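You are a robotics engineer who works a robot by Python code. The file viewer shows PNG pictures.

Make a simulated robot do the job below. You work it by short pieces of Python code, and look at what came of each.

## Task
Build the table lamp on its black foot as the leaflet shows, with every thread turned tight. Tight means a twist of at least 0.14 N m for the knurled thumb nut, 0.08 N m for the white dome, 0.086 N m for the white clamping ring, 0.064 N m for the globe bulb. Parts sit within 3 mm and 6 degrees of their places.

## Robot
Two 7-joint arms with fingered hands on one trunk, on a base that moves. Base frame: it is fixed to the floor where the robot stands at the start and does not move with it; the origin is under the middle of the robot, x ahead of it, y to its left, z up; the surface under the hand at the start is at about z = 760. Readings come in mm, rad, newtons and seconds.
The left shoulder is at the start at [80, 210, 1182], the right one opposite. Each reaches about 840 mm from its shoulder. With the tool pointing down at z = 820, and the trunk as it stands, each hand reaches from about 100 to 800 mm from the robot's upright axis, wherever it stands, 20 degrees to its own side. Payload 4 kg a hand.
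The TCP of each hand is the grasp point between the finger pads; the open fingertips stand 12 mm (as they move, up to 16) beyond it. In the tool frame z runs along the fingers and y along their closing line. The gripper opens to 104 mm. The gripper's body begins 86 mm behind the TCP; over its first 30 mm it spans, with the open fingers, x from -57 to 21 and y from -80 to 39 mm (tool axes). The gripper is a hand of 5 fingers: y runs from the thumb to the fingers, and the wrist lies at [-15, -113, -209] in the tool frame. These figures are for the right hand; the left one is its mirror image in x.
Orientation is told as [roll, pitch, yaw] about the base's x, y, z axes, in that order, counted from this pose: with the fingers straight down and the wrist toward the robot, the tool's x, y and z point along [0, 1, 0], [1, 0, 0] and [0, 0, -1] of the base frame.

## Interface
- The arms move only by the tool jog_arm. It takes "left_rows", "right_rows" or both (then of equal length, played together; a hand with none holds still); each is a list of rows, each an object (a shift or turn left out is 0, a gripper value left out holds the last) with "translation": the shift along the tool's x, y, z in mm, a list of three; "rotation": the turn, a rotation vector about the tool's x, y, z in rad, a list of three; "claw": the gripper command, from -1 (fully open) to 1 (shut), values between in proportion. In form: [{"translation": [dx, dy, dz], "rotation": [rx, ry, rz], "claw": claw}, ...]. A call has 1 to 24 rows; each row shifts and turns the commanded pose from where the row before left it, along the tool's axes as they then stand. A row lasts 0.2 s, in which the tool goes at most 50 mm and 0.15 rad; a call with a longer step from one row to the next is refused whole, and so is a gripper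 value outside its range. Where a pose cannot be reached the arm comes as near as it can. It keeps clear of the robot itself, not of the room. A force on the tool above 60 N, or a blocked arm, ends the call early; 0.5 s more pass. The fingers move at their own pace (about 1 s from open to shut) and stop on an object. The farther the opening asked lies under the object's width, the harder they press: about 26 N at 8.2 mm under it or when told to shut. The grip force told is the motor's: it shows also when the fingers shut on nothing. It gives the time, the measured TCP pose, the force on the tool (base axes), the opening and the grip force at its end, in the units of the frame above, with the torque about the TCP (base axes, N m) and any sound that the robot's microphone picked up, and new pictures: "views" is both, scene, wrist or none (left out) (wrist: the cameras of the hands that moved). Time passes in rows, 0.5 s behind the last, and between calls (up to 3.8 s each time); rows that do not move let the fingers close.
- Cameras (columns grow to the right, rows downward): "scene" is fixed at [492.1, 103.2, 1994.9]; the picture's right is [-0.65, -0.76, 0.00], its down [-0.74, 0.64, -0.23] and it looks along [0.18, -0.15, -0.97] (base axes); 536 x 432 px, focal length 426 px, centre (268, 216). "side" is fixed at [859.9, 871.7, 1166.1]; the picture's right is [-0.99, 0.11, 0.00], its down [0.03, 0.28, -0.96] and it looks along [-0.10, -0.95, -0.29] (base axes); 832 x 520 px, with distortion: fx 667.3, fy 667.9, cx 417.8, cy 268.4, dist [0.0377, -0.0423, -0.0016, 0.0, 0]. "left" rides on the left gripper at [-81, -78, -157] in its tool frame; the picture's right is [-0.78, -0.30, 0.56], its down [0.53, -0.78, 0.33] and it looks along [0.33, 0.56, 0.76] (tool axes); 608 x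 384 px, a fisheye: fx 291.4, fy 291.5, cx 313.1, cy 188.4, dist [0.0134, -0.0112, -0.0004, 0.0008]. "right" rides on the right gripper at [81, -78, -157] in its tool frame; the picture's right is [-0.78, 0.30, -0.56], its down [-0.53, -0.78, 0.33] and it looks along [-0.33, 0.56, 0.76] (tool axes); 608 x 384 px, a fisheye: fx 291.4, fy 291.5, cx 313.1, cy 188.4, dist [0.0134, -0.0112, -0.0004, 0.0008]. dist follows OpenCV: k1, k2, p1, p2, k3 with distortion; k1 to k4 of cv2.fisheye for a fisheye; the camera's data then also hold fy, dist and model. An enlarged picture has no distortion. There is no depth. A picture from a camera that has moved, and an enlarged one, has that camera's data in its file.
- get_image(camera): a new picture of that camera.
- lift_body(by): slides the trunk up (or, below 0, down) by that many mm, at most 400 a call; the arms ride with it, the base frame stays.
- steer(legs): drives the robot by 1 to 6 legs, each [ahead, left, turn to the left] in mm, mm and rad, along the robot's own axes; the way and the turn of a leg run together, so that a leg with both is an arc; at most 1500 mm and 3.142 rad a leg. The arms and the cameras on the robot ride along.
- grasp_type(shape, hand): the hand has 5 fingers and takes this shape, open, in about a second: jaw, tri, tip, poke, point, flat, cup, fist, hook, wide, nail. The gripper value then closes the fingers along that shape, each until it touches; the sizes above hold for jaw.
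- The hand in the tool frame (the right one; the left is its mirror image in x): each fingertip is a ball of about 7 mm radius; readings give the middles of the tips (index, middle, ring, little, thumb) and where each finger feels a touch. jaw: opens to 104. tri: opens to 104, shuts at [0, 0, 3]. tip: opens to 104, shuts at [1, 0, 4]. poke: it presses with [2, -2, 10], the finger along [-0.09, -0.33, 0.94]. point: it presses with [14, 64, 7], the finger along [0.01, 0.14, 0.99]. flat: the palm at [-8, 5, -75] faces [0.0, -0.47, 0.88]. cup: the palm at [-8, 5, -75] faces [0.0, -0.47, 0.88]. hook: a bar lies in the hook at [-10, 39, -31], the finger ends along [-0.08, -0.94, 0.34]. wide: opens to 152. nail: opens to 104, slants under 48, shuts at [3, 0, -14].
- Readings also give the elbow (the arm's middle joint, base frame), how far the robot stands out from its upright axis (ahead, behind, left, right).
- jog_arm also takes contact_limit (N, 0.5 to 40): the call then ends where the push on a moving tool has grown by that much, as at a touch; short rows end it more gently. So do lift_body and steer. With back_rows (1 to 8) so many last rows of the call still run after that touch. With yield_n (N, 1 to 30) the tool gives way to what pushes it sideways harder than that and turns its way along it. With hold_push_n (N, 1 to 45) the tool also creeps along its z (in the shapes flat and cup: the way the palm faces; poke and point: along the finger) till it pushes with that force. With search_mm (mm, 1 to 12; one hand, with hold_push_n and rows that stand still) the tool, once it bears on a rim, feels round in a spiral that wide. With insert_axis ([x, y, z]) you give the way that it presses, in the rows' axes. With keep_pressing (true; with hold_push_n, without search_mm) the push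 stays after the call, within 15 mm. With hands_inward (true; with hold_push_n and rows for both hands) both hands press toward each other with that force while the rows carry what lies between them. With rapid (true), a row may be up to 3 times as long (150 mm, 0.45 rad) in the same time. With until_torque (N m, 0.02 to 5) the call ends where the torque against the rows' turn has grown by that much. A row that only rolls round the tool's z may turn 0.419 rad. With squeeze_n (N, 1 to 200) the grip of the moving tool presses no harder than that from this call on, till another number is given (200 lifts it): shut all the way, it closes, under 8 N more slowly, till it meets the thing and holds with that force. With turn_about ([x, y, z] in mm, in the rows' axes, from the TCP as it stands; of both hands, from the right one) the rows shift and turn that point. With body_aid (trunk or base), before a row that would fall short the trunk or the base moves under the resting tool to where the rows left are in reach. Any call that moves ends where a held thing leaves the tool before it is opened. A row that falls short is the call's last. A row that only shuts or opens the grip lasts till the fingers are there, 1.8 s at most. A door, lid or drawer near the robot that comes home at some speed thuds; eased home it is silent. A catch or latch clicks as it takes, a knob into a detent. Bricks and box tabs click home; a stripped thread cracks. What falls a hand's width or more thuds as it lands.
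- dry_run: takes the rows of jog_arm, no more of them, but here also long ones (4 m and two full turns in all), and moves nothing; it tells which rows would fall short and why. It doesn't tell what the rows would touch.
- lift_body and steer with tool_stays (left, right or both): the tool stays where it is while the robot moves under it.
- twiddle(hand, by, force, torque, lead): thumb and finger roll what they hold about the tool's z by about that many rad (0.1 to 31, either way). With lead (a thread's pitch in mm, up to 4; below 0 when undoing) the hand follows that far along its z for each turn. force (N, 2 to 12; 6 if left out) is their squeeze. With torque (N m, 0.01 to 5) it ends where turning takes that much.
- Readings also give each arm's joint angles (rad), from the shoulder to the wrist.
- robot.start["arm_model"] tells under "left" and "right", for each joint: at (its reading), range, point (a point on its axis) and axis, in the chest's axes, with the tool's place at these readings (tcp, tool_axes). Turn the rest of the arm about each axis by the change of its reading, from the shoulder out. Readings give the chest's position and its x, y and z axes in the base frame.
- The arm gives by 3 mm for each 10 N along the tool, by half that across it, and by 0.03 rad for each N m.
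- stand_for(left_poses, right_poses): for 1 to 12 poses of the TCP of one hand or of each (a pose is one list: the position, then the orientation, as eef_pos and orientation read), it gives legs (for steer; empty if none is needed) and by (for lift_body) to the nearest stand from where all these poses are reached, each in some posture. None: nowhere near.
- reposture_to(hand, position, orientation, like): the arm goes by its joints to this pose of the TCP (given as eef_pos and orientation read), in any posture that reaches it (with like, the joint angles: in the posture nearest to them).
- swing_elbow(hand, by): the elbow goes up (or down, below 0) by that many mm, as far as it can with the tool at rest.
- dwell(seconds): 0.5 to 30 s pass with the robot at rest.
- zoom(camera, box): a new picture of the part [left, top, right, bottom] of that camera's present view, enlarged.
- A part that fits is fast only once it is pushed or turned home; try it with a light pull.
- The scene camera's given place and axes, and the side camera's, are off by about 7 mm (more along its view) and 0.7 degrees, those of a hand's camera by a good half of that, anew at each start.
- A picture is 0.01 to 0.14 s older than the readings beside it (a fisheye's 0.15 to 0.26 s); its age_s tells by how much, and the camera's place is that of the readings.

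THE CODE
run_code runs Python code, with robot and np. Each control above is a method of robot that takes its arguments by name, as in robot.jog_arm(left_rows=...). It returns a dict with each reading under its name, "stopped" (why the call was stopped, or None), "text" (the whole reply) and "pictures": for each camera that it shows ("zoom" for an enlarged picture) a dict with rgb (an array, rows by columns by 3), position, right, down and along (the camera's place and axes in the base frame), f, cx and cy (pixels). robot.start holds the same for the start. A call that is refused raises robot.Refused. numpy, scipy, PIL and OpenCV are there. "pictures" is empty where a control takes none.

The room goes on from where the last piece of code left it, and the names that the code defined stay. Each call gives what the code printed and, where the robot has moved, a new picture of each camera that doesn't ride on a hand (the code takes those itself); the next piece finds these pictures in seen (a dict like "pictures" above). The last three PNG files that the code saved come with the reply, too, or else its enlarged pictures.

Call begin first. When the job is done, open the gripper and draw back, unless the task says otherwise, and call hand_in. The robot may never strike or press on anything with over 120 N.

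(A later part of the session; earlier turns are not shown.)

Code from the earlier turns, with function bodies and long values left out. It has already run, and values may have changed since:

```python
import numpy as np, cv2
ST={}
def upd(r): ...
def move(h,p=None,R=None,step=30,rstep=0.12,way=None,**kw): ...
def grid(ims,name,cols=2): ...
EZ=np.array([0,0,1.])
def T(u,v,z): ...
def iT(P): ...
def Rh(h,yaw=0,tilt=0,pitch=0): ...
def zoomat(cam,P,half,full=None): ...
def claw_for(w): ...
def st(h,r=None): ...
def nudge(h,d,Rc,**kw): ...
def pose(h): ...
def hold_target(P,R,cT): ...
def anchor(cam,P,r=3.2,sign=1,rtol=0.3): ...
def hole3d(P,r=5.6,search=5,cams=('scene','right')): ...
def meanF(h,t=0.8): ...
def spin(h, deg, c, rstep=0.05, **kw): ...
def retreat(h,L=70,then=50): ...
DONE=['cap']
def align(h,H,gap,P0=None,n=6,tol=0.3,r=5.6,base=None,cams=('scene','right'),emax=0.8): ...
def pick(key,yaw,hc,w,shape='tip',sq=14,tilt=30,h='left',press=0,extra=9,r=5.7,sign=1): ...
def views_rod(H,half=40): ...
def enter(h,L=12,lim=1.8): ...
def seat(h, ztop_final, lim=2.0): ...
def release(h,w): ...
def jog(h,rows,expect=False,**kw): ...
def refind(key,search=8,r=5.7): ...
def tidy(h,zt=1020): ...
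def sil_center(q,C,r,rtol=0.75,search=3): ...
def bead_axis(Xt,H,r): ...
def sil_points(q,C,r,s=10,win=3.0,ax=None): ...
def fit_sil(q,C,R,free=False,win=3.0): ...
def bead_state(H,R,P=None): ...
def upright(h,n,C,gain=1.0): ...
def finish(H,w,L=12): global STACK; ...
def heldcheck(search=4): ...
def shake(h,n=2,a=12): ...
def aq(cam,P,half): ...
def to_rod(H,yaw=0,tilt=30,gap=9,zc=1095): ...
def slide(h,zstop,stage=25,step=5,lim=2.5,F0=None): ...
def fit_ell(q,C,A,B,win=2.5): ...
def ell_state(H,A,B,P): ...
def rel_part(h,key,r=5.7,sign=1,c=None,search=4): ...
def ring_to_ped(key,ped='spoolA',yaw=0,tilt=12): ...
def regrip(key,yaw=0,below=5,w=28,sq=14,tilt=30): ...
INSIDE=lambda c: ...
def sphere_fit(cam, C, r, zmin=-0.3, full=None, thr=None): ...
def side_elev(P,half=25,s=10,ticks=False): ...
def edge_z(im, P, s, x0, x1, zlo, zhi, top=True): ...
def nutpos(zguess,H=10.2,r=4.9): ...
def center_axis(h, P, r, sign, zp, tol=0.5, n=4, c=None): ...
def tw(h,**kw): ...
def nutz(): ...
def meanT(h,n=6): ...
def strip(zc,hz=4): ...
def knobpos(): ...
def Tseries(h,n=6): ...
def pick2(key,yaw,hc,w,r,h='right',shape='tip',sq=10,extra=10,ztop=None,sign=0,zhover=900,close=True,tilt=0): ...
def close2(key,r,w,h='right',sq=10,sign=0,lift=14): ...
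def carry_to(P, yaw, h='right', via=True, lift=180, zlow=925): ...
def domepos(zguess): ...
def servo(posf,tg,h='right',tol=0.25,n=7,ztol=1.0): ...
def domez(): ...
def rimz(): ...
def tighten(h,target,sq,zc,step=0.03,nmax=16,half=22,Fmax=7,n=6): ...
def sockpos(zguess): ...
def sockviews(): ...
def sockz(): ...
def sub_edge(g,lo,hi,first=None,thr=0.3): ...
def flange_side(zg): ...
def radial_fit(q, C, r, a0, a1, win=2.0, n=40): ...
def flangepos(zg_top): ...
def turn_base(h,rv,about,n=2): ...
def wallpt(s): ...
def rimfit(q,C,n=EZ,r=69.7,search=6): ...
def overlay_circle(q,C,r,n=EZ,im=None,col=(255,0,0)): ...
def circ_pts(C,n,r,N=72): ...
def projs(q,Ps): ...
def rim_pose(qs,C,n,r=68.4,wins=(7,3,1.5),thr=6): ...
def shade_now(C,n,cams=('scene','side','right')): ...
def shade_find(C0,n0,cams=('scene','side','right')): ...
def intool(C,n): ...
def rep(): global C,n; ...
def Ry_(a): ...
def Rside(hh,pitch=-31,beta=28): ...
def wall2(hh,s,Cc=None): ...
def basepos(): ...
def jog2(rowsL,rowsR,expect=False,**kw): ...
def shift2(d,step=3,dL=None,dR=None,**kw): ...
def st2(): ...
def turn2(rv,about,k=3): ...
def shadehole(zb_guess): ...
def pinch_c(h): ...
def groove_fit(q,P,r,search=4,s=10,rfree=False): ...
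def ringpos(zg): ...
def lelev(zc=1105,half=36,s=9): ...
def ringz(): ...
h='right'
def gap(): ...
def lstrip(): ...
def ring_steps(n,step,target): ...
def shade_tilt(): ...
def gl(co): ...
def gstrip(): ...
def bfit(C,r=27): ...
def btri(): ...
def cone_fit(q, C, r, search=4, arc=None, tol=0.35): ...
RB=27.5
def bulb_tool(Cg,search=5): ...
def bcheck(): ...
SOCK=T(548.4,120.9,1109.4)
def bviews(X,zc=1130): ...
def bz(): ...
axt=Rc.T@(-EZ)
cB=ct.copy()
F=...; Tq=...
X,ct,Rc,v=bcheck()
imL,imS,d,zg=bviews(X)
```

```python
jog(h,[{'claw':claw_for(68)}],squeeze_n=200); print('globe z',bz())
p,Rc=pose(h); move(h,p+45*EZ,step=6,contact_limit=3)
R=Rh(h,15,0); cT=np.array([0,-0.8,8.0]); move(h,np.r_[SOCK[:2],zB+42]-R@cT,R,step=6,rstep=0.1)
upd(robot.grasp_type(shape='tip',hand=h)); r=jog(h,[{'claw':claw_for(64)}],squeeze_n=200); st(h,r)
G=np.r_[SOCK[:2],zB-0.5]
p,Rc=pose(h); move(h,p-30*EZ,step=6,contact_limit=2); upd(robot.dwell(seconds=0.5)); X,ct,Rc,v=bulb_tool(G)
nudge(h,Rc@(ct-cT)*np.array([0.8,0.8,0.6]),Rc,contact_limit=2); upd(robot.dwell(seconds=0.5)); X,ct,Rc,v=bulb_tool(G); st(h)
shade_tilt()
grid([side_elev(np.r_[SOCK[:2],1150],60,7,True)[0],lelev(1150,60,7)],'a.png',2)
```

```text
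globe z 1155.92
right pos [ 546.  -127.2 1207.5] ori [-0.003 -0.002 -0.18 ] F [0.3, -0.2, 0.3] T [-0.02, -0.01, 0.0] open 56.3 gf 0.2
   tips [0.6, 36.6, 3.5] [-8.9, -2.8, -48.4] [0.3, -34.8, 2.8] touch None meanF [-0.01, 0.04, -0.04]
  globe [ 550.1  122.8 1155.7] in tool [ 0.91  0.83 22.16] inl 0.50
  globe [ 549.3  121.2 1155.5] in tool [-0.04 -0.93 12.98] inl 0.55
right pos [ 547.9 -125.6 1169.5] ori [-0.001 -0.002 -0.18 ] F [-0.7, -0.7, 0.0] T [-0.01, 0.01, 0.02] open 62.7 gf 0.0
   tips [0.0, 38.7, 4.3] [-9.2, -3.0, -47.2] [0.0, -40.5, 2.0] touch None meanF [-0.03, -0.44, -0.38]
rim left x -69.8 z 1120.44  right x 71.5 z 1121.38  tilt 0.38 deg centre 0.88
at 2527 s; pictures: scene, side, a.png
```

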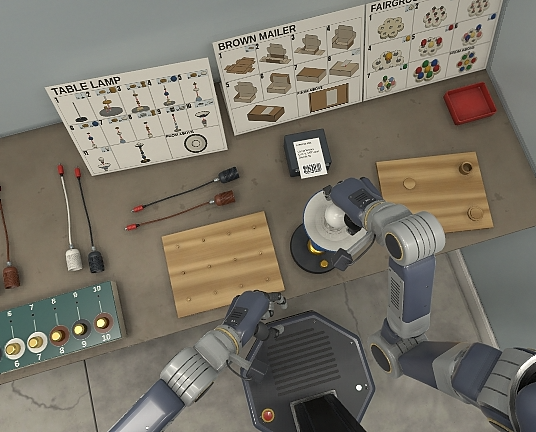

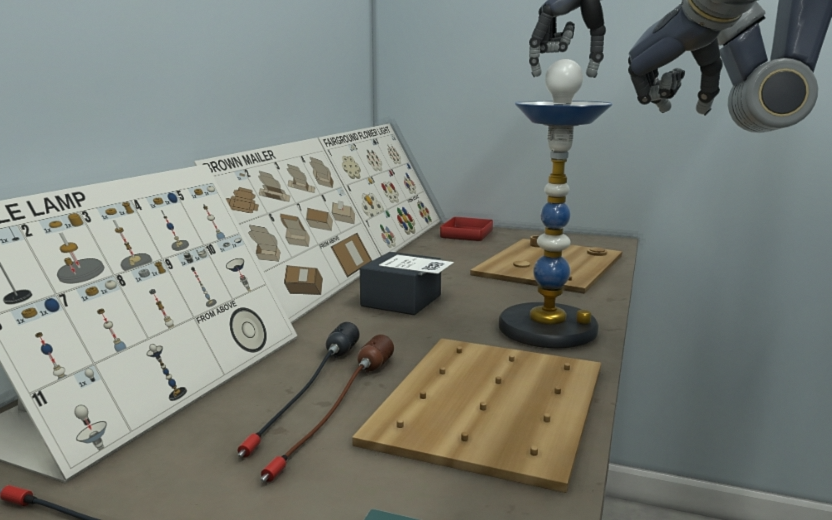

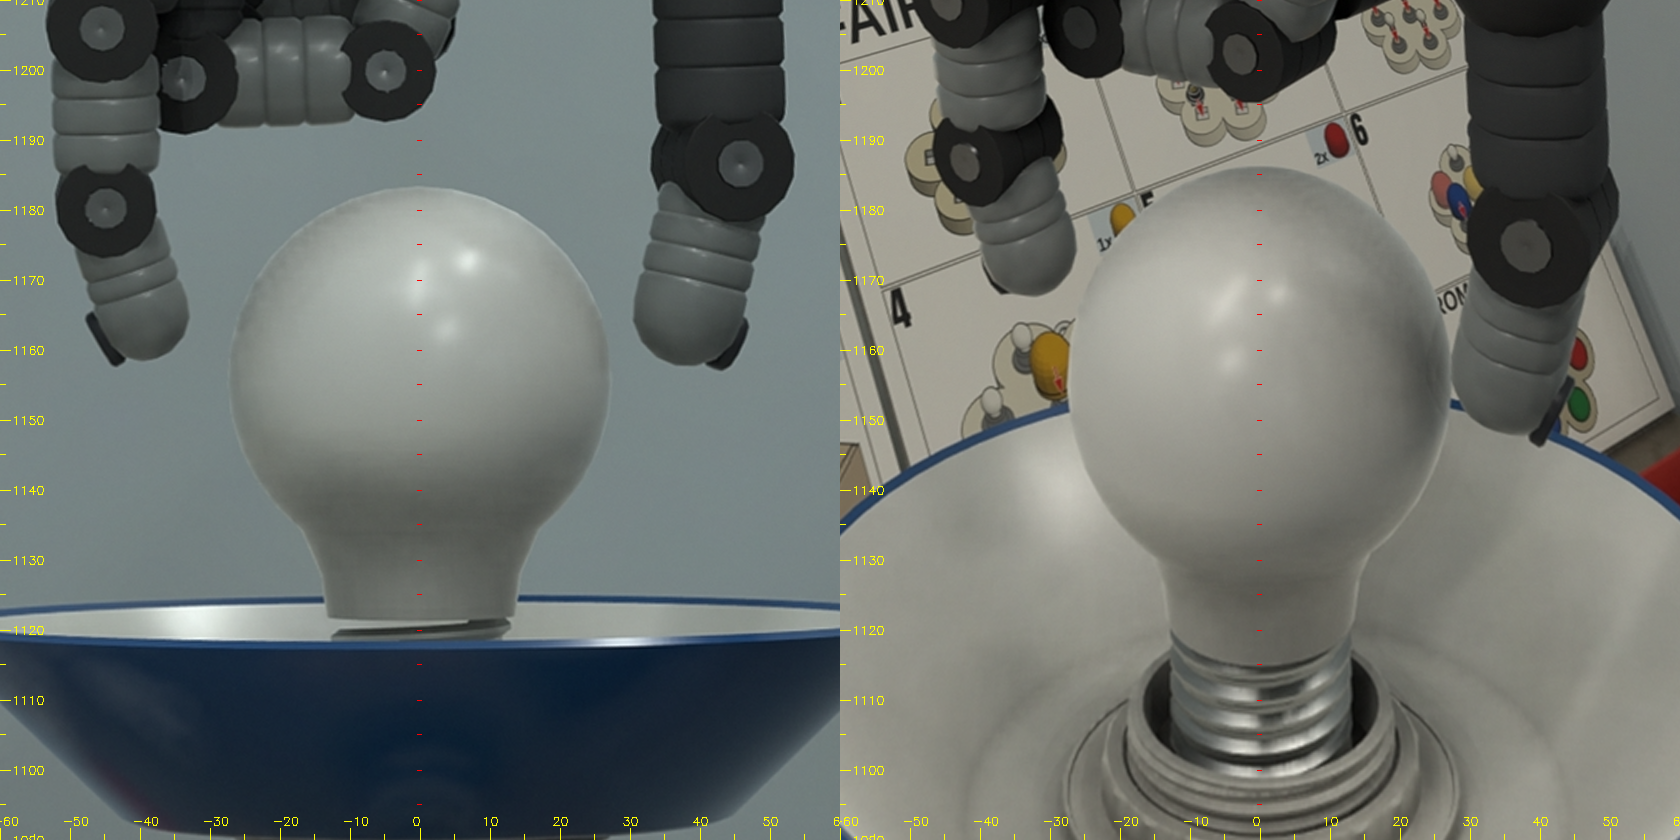

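```python
r=nudge(h,T(-0.5,0,-5.3),Rc,contact_limit=2); upd(robot.dwell(seconds=0.5)); X,ct,Rc,v=bulb_tool(G)
r=jog(h,[{'claw':1}]+[{}]*3,squeeze_n=3); st(h,r)
r=tw(h,by=3.0,force=4,torque=0.045,lead=4); print('globe z',bz()); shade_tilt()
X,ct,Rc,v=bulb_tool(np.r_[SOCK[:2],zB-0.5])
grid([side_elev(np.r_[SOCK[:2],1150],60,7,True)[0],lelev(1150,60,7)],'a.png',2)
```

```text
globe [ 549.4  122.2 1154.9] in tool [-0.66 -0.74  8.57] inl 0.52
right pos [ 549.  -126.1 1163.5] ori [-0.001 -0.002 -0.18 ] F [0.6, -0.1, -0.3] T [0.03, 0.01, 0.01] open 50.1 gf 3.3
   tips [0.3, 30.1, 4.1] [-9.3, -3.1, -52.7] [0.7, -34.8, 2.4] touch [[-0.4, 25.3, 4.3], None, None, None, [1.1, -29.4, 3.3]] meanF [0.13, -0.01, -0.1]
time: 2543.0 | fingers rolled: 2.967 | strokes: 6 | stopped: None
right pos [ 548.6 -125.1 1162.1] ori [-0.003 -0.002 -0.18 ] F [-0.2, 0.3, -0.5] T [0.0, -0.01, -0.01] open 63.4 gf 0.1
   tips [7.1, 34.2, 4.5] [-8.7, -3.8, -45.6] [-7.9, -36.8, 2.9] touch None meanF None
globe z 1153.6
rim left x -69.6 z 1120.62  right x 71.6 z 1121.25  tilt 0.25 deg centre 1.00
  globe [ 548.4  121.9 1155.6] in tool [-0.41 -1.85  5.55] inl 0.51
at 2543 s; pictures: scene, side, a.png
```

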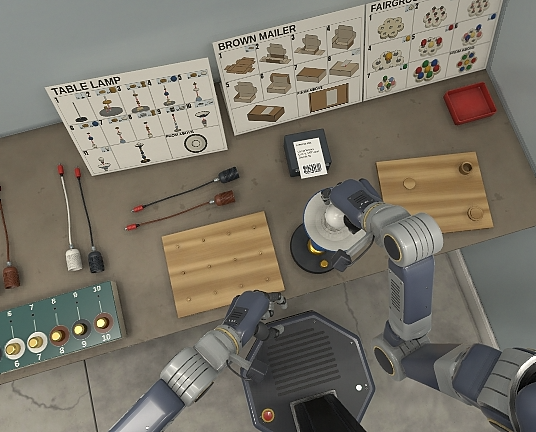

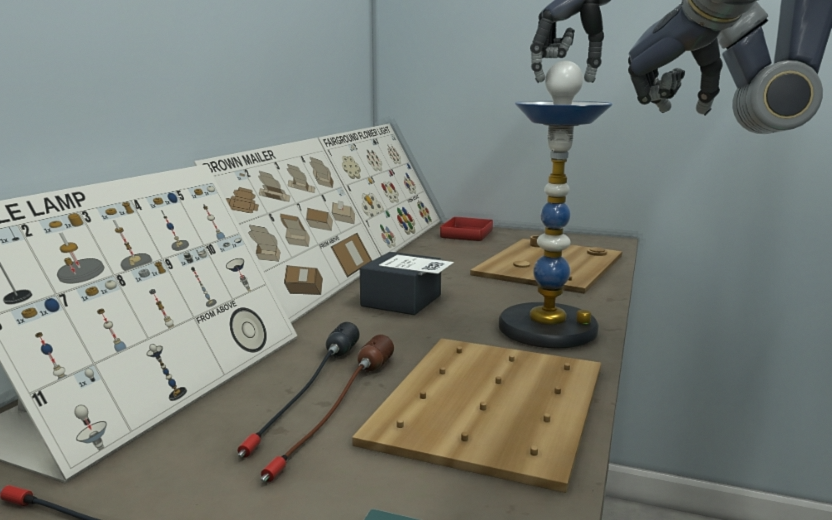

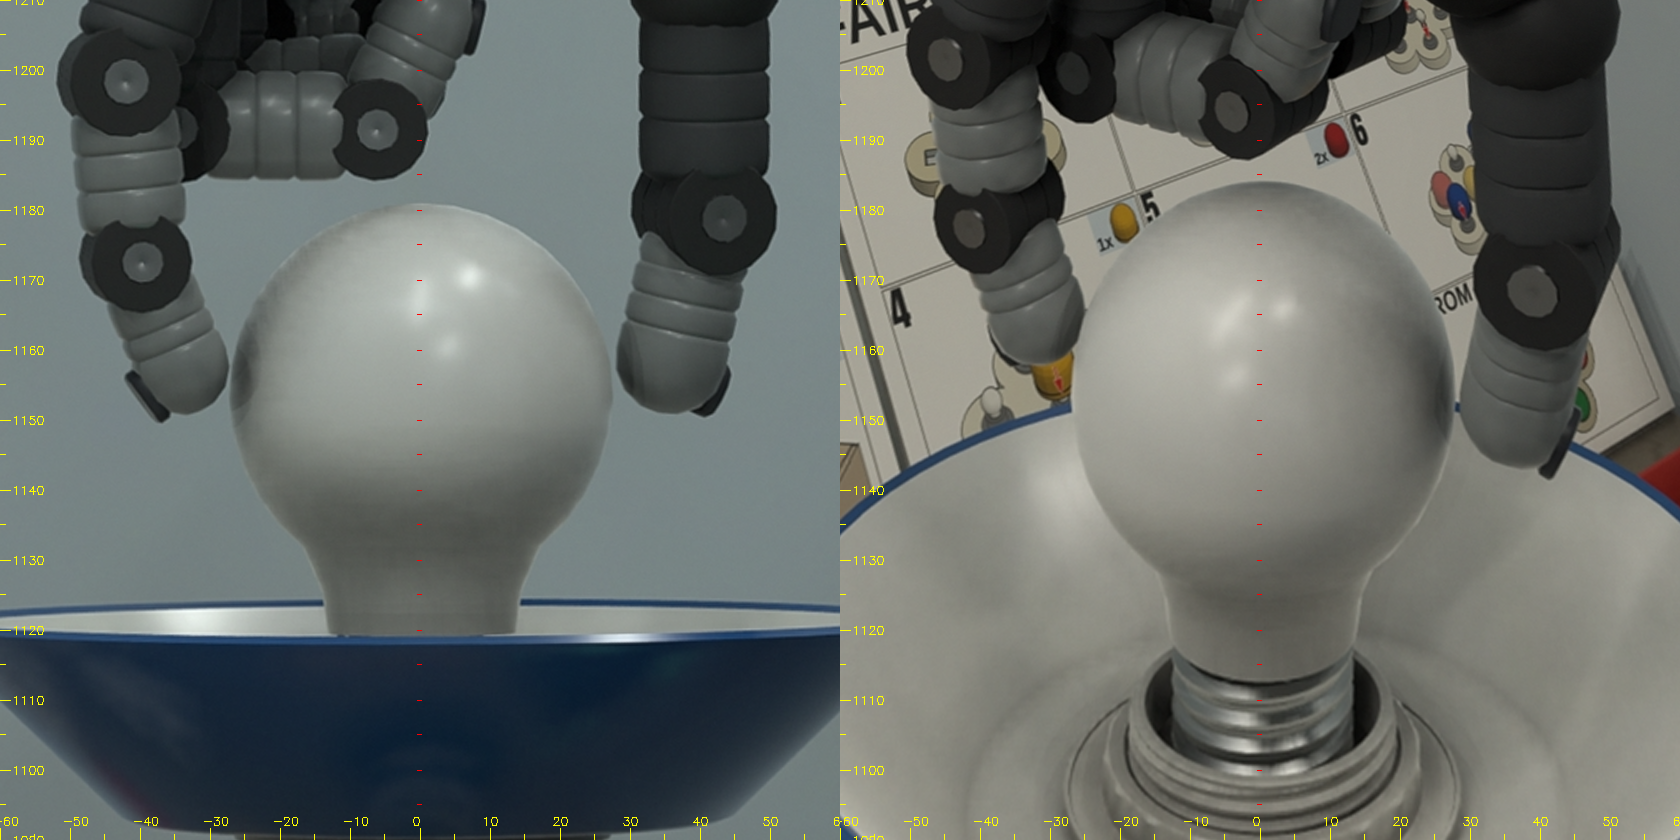

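```python
for i in range(8):
    z0=zB; g=ST['right_eef_pos'][2]-zB
    if abs(g-8.2)>0.9: nudge(h,-(g-8.2)*EZ,Rc)
    r=tw(h,by=3.0,force=3,torque=0.04,lead=4); z1=bz(); print('>>> globe z',z1,'down %.2f'%(z0-z1),end=' '); shade_tilt()
    if r['stopped'] or z0-z1<1.6 or r['fingers rolled']<2.8: break
print(r['text'][:400])
grid([side_elev(np.r_[SOCK[:2],1120],75,5.6,True)[0],lelev(1140,60,7)],'a.png',2)
```

```text
time: 2558.0 | fingers rolled: 2.985 | strokes: 6 | stopped: None
right pos [ 547.6 -126.1 1161.5] ori [-0.001 -0.002 -0.18 ] F [0.0, -0.2, 0.4] T [0.02, -0.03, 0.02] open 66.0 gf 0.0
   tips [7.5, 35.2, 3.5] [-7.6, -2.9, -44.5] [-7.9, -36.8, 2.9] touch None meanF [0.68, -0.34, 0.05]
>>> globe z 1151.28 down 2.32 rim left x -70.0 z 1120.25  right x 71.2 z 1121.88  tilt 0.66 deg centre 0.62
time: 2573.8 | fingers rolled: 2.967 | strokes: 6 | stopped: None
right pos [ 547.  -126.3 1156.3] ori [-0.003 -0.002 -0.18 ] F [0.7, 0.0, 0.3] T [-0.01, 0.03, 0.0] open 60.8 gf 0.0
   tips [5.1, 35.6, 3.4] [-9.1, -2.7, -44.7] [-7.0, -37.3, 3.7] touch None meanF [0.07, 0.08, 0.1]
>>> globe z 1148.93 down 2.35 rim left x -70.1 z 1120.12  right x 71.1 z 1122.12  tilt 0.81 deg centre 0.50
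time: 2590.4 | fingers rolled: 3.002 | strokes: 7 | stopped: None
right pos [ 547.7 -124.1 1154.1] ori [-0.003 -0.002 -0.18 ] F [-0.6, 0.3, 0.6] T [0.0, 0.01, -0.03] open 74.2 gf 0.1
   tips [7.6, 34.8, 4.8] [-9.1, -2.7, -44.7] [-8.5, -36.2, 3.9] touch None meanF [0.56, -0.11, 0.23]
>>> globe z 1146.54 down 2.39 rim left x -70.2 z 1120.06  right x 71.1 z 1122.19  tilt 0.86 deg centre 0.44
time: 2599.8 | fingers rolled: 1.553 | strokes: 3 | stopped: the twist at the wrist rose to the torque asked for | stopped: the twist at the wrist rose to the torque asked for
right pos [ 548.7 -125.3 1153.6] ori [-0.003 -0.002 -0.18 ] F [-0.4, -0.8, 0.0] T [0.0, 0.02, -0.01] open 57.1 gf 0.0
   tips [-1.2, 36.7, 4.4] [-9.1, -2.7, -44.7] [0.5, -37.8, 3.4] touch None meanF [0.37, 0.09, 0.19]
>>> globe z 1145.71 down 0.83 rim left x -70.0 z 1120.38  right x 71.2 z 1122.00  tilt 0.66 deg centre 0.62
time: 2599.8
left_eef_pos: [473.5, 95.5, 1130.8]
left_orientation: [-0.611, -0.005, -0.884]
left_ft_force: [-0.3, -0.1, -0.4]
left_mean force: [-0.05, 0.0, 0.09]
left_ft_torque: [-0.02, 0.01, 0.01]
left_opening: 30.6
left_gripper_force: 0.0
left_shape: tip
left_fingertips: [[0.2, 22.1, 4.2], [8.7, -3.6, -47.2], [25.1, -7.1, -55.6], [35.9, -7.5, -62.8], [0.4, -23.0, 3.0]]
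left_joint angles: [1.531,
at 2600 s; pictures: scene, side, a.png
```

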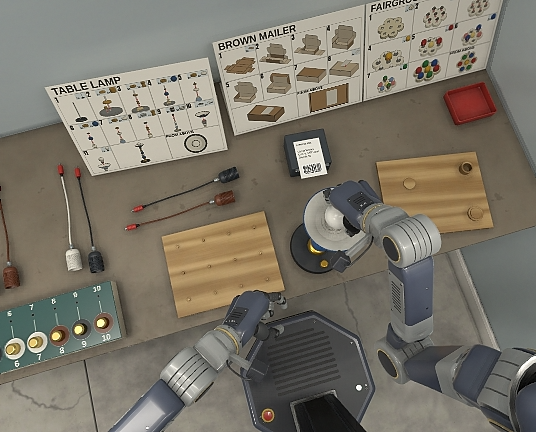

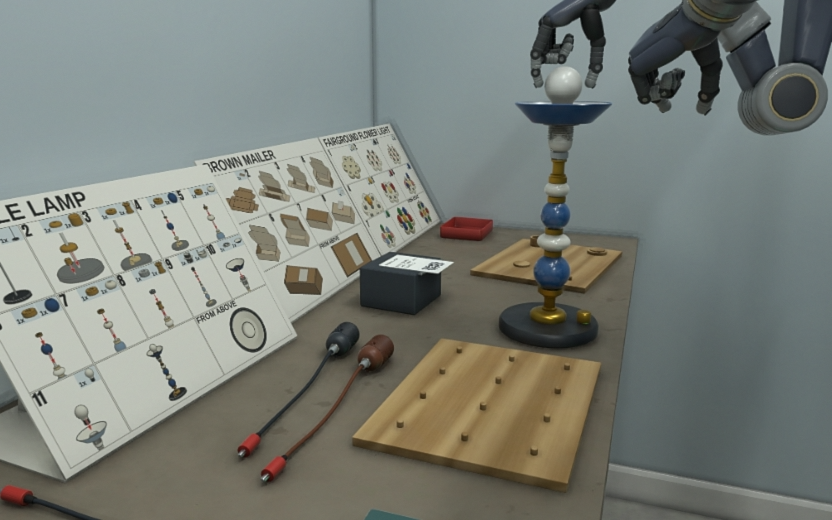

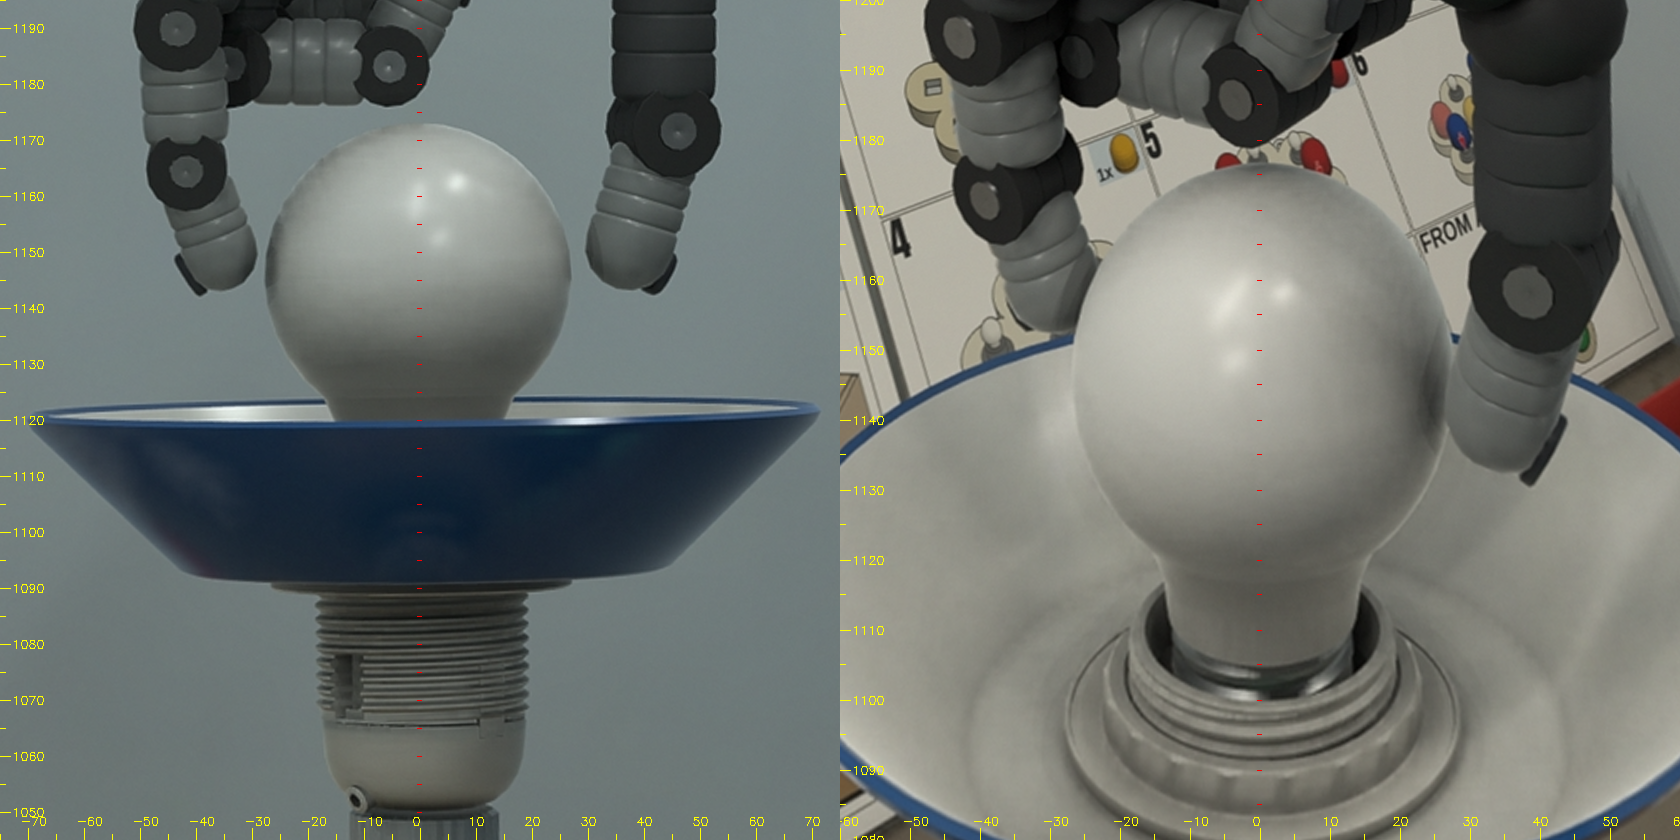

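```python
print(knobpos()); print(ST['heard'])
im1,q=side_elev(np.r_[SOCK[:2],1066],25,16,True)
im2,q=side_elev(np.r_[SOCK[:2],800],80,5,True)
grid([im1,im2],'a.png',2); print(iT(SOCK))
```

```text
(array([491.3 , 121.24, 802.  ]), np.float64(9.35), 1.0)
snap
[ 548.4  120.9 1109.4]
at 2600 s; pictures: a.png
```

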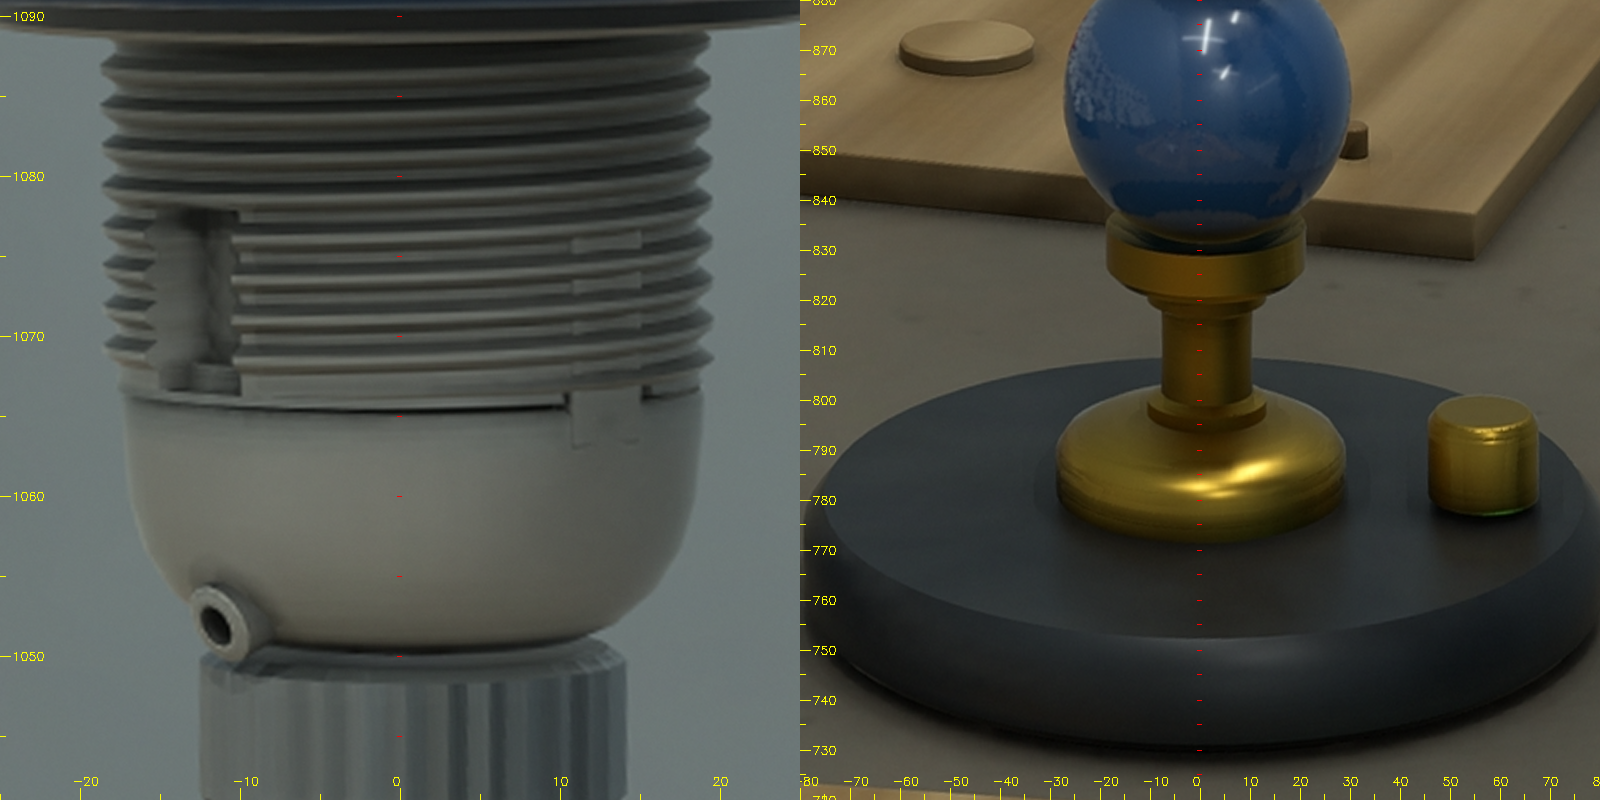

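```python
X,ct,Rc,v=bulb_tool(np.r_[SOCK[:2],zB-0.5]); z0=bz()
r=jog(h,[{'claw':1}]+[{}]*3,squeeze_n=2.5); st(h,r); print(Tseries(h,3))
strips,best=tighten(h,0.085,4,1064,step=0.02,nmax=10,Fmax=5,n=6)
print('globe z',z0,bz()); st(h); print(ST['heard'])
grid(strips,'a.png',2)
```

```text
globe [ 550.5  121.4 1144.3] in tool [-1.65  0.11  8.26] inl 0.58
right pos [ 548.9 -125.4 1153.8] ori [-0.003 -0.002 -0.18 ] F [0.9, 0.9, 1.0] T [0.03, -0.04, -0.01] open 50.1 gf 2.7
   tips [0.0, 31.3, 4.3] [-9.8, -2.4, -51.4] [0.3, -32.6, 3.2] touch [[-0.8, 26.9, 4.7], None, None, None, [0.3, -27.4, 4.5]] meanF [0.21, -0.27, 0.53]
[0.   0.01 0.01]
right pos [ 549.  -125.3 1153.7] ori [-0.001 -0.002 -0.178] F [-0.2, 0.5, -0.2] T [0.01, 0.02, 0.03] open 48.8 gf 3.8
   tips [0.4, 30.7, 3.7] [-9.3, -2.9, -55.0] [0.3, -32.6, 3.2] touch [[0.8, 25.8, 3.6], None, None, None, [-0.6, -27.1, 3.0]] meanF [0.79, 0.07, 0.47]
start [ 0.03 -0.04  0.    0.02] 0.002
0.02 [0.07 0.05 0.02 0.03 0.06 0.05] mean 0.047 F [-0.5 -0.3  0. ] gf 4.0
0.04 [0.1  0.09 0.09 0.11 0.1  0.07] mean 0.093 F [0.8 0.4 0.5] gf 3.6
   hold [0.1  0.11 0.09 0.11 0.1 ] 0.102
globe z 1145.75 1145.8
right pos [ 548.  -127.1 1155. ] ori [ 0.006  0.    -0.216] F [1.3, -0.3, 1.0] T [0.02, 0.02, 0.1] open 48.8 gf 4.6
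   tips [0.4, 30.7, 3.7] [-9.3, -2.9, -55.0] [-0.4, -32.6, 3.1] touch [[-0.8, 25.8, 4.0], None, None, None, [0.4, -27.6, 3.6]] meanF [0.25, -0.6, 1.16]
snap
at 2617 s; pictures: scene, side, a.png
```

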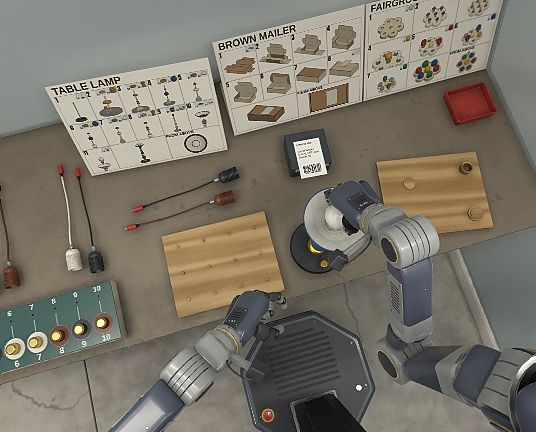

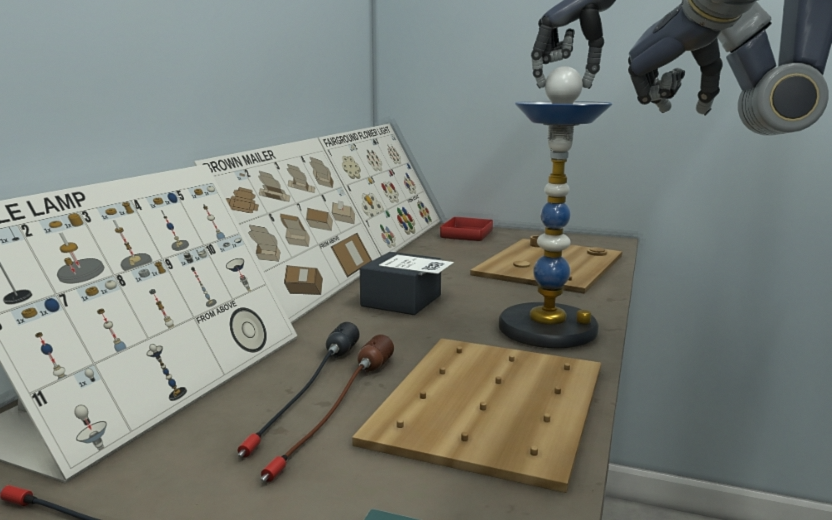

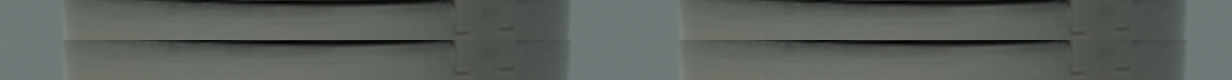

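```python
DONE.append('bulb')
jog(h,[{'rotation':[0,0,-0.012]}]*2); s=Tseries(h,4); print(s,s.mean().round(3))
p,Rc=pose(h); strips=[gstrip()]
for i in range(5):
    r=nudge(h,0.7*EZ,Rc,expect=True); Tq,F,_=meanT(h,3); print(ST['right_eef_pos'],'F',iT(F).round(1),'Tz %.3f'%Tq[2],'globe z',bz()); strips.append(gstrip())
    if F[2]<-2.7: break
jog(h,[{'claw':claw_for(70)}],squeeze_n=200); st(h); strips.append(gstrip()); print('globe z',bz()); shade_tilt()
grid(strips,'a.png',2)
```

```text
[0.07 0.06 0.08 0.08] 0.073
[547.9, -126.2, 1152.6] F [ 0.9 -1.  -0.3] Tz 0.027 globe z 1145.86
[547.5, -126.6, 1152.9] F [ 0.5  0.5 -0.6] Tz 0.050 globe z 1145.82
[547.7, -126.4, 1153.1] F [ 0.2 -0.3 -0.9] Tz -0.003 globe z 1145.85
[548.4, -126.1, 1155.5] F [ 0.1 -0.1 -1.1] Tz 0.003 globe z 1145.87
[547.6, -125.6, 1157.3] F [ 0.9 -0.3 -0.1] Tz 0.047 globe z 1145.89
right pos [ 547.5 -125.4 1157.5] ori [ 0.003  0.002 -0.201] F [0.2, 0.2, 0.6] T [-0.02, 0.01, 0.0] open 71.2 gf 0.1
   tips [0.0, 41.7, 3.6] [-9.5, -4.1, -46.5] [0.1, -43.6, 3.2] touch None meanF [-0.04, -0.17, -0.26]
globe z 1145.92
rim left x -69.9 z 1120.44  right x 71.2 z 1122.12  tilt 0.69 deg centre 0.69
at 2631 s; pictures: scene, side, a.png
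```

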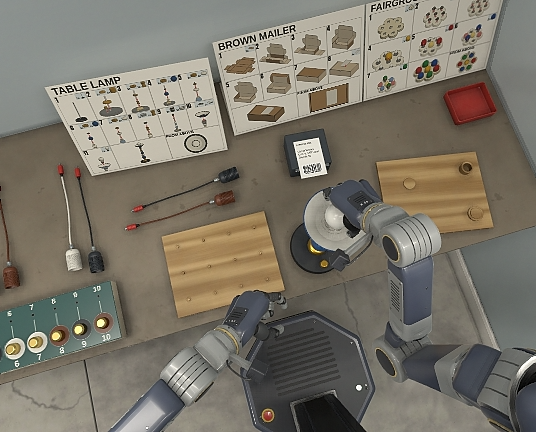

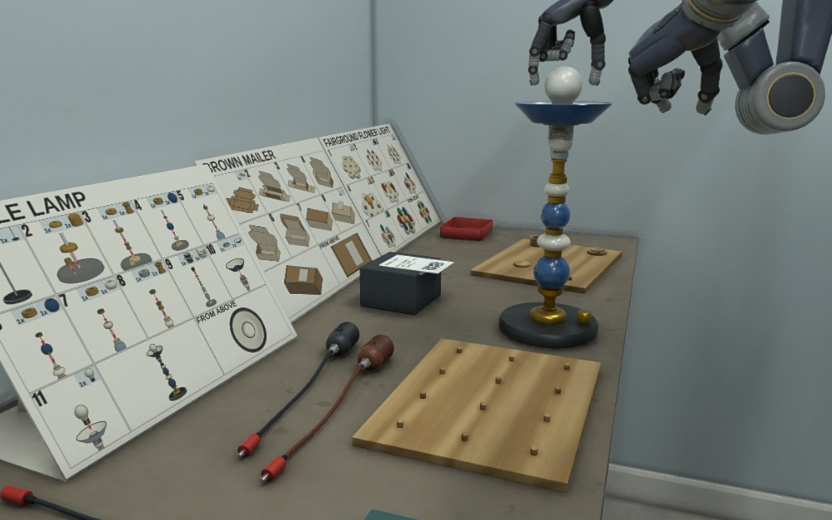

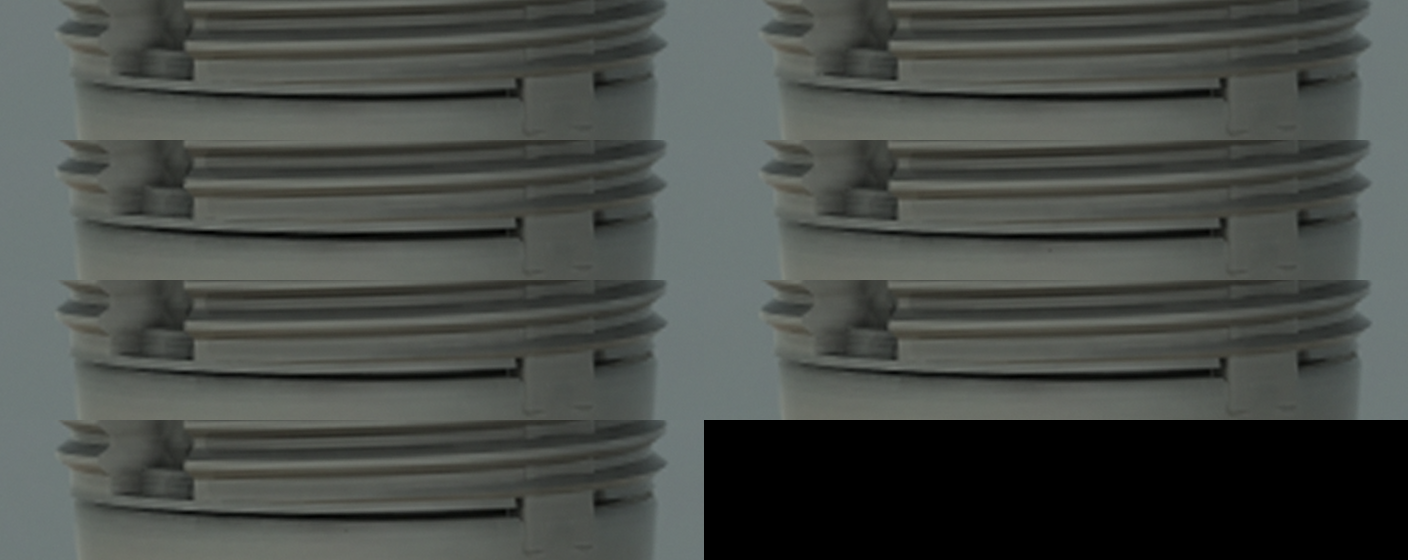

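```python
p,Rc=pose(h); move(h,p+38*EZ,step=6,contact_limit=3)
upd(robot.grasp_type(shape='tri',hand=h)); r=jog(h,[{'claw':claw_for(68)}]+[{}]*2,squeeze_n=200); st(h,r)
G=np.r_[SOCK[:2],zB-0.5]; cP=np.array([0,-0.6,-5.0]); R=Rh(h,15,0)
move(h,G+14*EZ-R@cP,R,step=6,contact_limit=2); upd(robot.dwell(seconds=0.5)); X,ct,Rc,v=bulb_tool(G)
d=Rc@(ct-cP); d[2]=0; nudge(h,0.8*d,Rc)
p,Rc=pose(h); move(h,np.r_[p[:2],zB-5.0],step=3,contact_limit=1.8); upd(robot.dwell(seconds=0.5)); X,ct,Rc,v=bulb_tool(G); st(h)
grid([side_elev(np.r_[SOCK[:2],1150],60,7,True)[0],lelev(1150,60,7)],'a.png',2)
```

```text
right pos [ 547.3 -125.1 1195.7] ori [ 0.003  0.002 -0.201] F [-0.4, -0.3, 0.8] T [0.0, -0.05, -0.01] open 67.4 gf 0.1
   tips [8.5, 41.0, 4.6] [-9.0, 40.4, 3.9] [0.1, -40.6, 2.8] touch None meanF [0.14, 0.07, -0.04]
  globe [ 549.4  120.1 1146.3] in tool [-0.16 -0.51 10.01] inl 0.60
  globe [ 549.   119.6 1146. ] in tool [ 0.5  -0.99 -5.85] inl 0.46
right pos [ 547.1 -128.2 1138.8] ori [-0.003 -0.005 -0.185] F [1.2, 0.3, -0.2] T [0.03, -0.04, 0.03] open 67.4 gf 0.1
   tips [8.5, 41.0, 4.6] [-9.0, 40.4, 3.9] [0.1, -40.6, 2.8] touch None meanF [0.14, 0.35, 0.31]
at 2640 s; pictures: scene, side, a.png
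```

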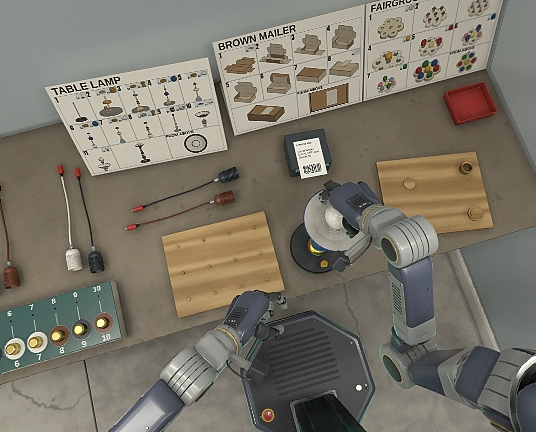

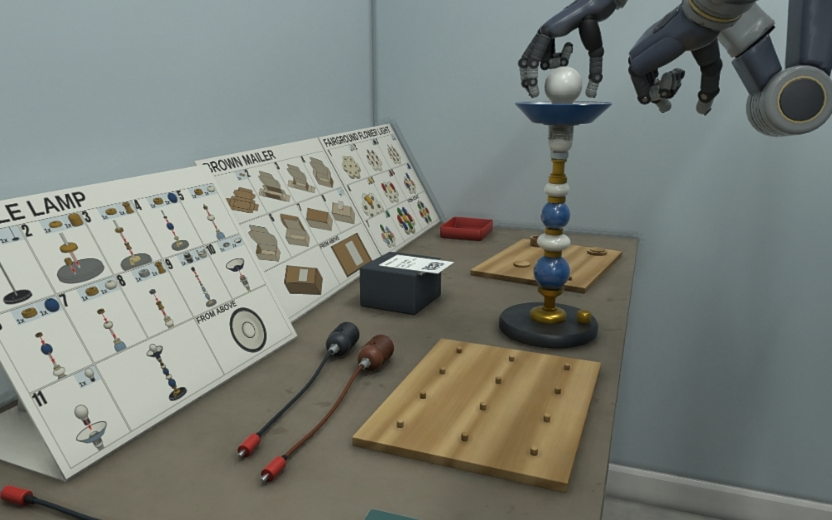

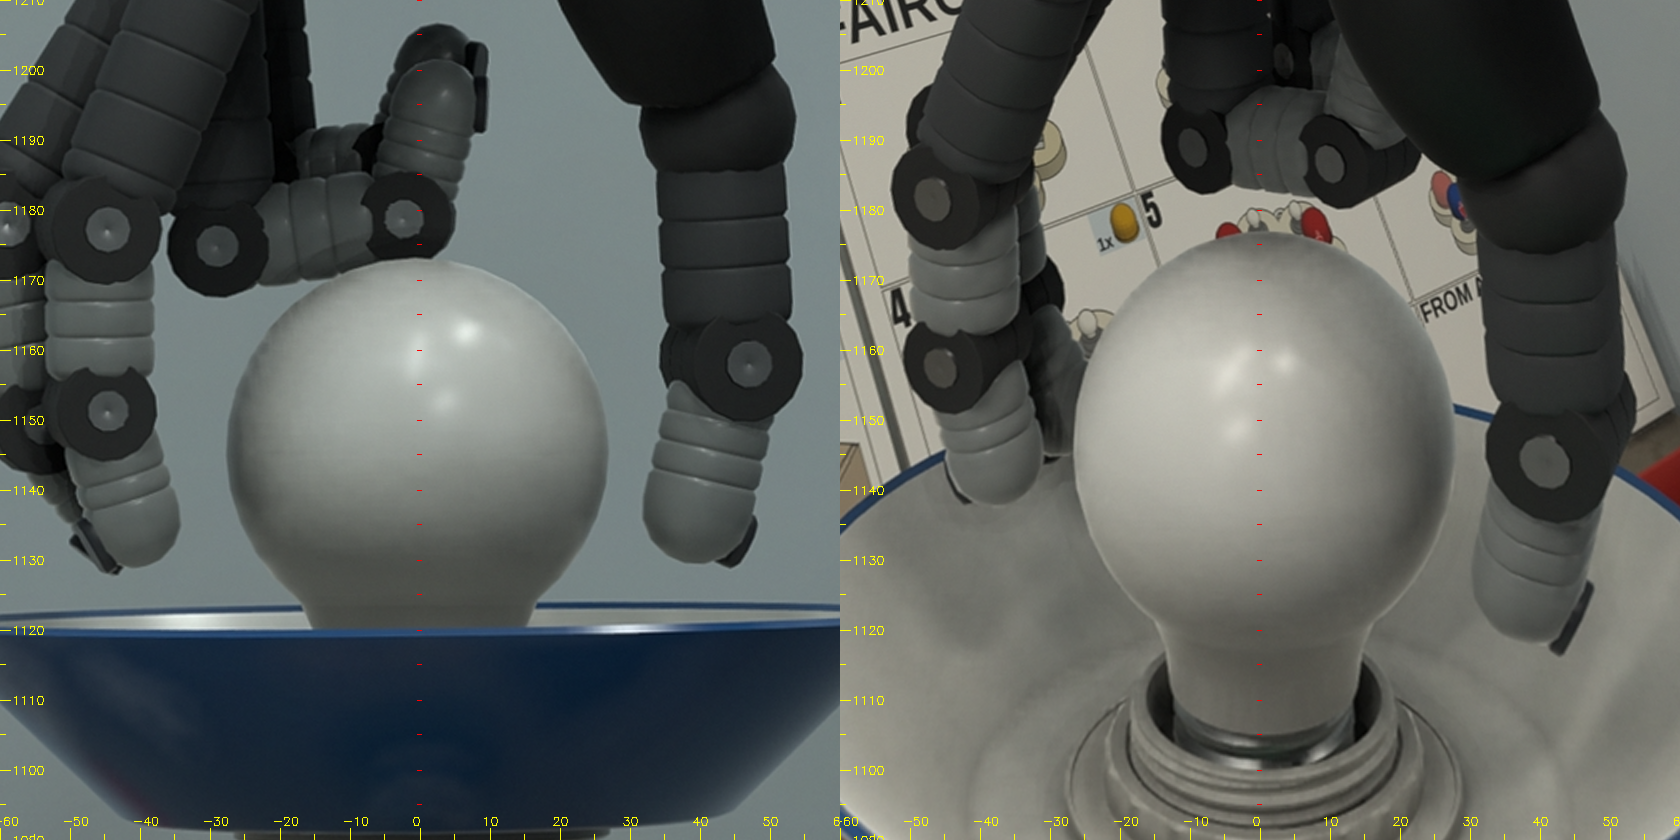

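```python
strips=[gstrip()]
r=jog(h,[{'claw':1}]+[{}]*3,squeeze_n=2.5); st(h,r); print(Tseries(h,3),bz())
r=jog(h,[{'claw':1}]+[{}]*3,squeeze_n=4.5); st(h,r); print(Tseries(h,3),bz()); strips.append(gstrip())
for i in range(8):
    r=nudge(h,0.7*EZ,Rc,expect=True); Tq,F,_=meanT(h,2); z=bz(); print(ST['right_eef_pos'],'F',iT(F).round(1),'Tz %.3f'%Tq[2],'globe z',z,end=' '); shade_tilt(); strips.append(gstrip())
    if F[2]<-4.5 or z>1147.0 or r['stopped']: break
Tq,F,_=meanT(h,4); print('hold',iT(F).round(1),bz()); strips.append(gstrip())
jog(h,[{'claw':claw_for(70)}],squeeze_n=200); st(h); strips.append(gstrip()); print('globe z',bz()); shade_tilt()
grid(strips,'a.png',2)
```

```text
right pos [ 547.1 -128.3 1138.5] ori [-0.003 -0.005 -0.185] F [0.2, 0.3, -1.1] T [0.02, -0.01, 0.0] open 45.6 gf 2.6
   tips [9.4, 30.0, 3.4] [-9.0, 28.8, 4.2] [0.4, -33.2, 3.0] touch [[6.4, 24.0, 2.2], [-6.6, 24.3, 2.0], None, None, [0.8, -27.1, 0.1]] meanF [0.1, -0.18, -0.09]
[-0.01 -0.01  0.  ] 1145.91
right pos [ 547.1 -128.3 1138.2] ori [-0.003 -0.003 -0.183] F [-0.5, -0.5, 0.2] T [-0.02, 0.01, 0.03] open 46.1 gf 4.8
   tips [9.4, 30.0, 3.4] [-8.9, 28.6, 4.0] [-0.8, -32.0, 4.0] touch [[7.0, 23.9, 0.6], [-6.7, 24.1, 2.3], None, None, [0.0, -27.1, -1.4]] meanF [0.28, 0.03, 0.16]
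[0.02 0.   0.01] 1145.86
[547.1, -128.3, 1138.2] F [-0.8  0.1 -0.1] Tz 0.035 globe z 1145.81 rim left x -69.9 z 1120.38  right x 71.1 z 1122.25  tilt 0.76 deg centre 0.62
[547.2, -128.2, 1138.5] F [-0.4  0.1 -2. ] Tz -0.015 globe z 1145.89 rim left x -69.9 z 1120.38  right x 71.1 z 1122.25  tilt 0.76 deg centre 0.62
[546.9, -128.3, 1138.8] F [-0.2  0.2 -3.2] Tz 0.030 globe z 1145.91 rim left x -69.8 z 1120.62  right x 71.2 z 1122.06  tilt 0.58 deg centre 0.75
[549.7, -129.4, 1141.0] F [ 0.2  0.2 -4.4] Tz 0.005 globe z 1145.92 rim left x -69.8 z 1120.62  right x 71.4 z 1122.00  tilt 0.56 deg centre 0.81
[549.4, -129.1, 1141.3] F [ 1.1 -0.1 -4.9] Tz -0.015 globe z 1145.87 rim left x -69.6 z 1120.88  right x 71.5 z 1121.81  tilt 0.38 deg centre 0.94
hold [ 0.2 -0.3 -6.2] 1145.94
right pos [ 550.  -129.1 1140.8] ori [-0.003 -0.005 -0.185] F [1.0, 0.6, -0.1] T [0.02, 0.0, 0.03] open 71.4 gf 0.0
   tips [8.8, 41.6, 3.9] [-9.1, 41.5, 4.3] [-0.4, -43.4, 2.8] touch None meanF [-0.35, 0.08, -0.65]
globe z 1145.82
rim left x -70.0 z 1120.31  right x 71.4 z 1122.12  tilt 0.73 deg centre 0.69
at 2657 s; pictures: scene, side, a.png
```

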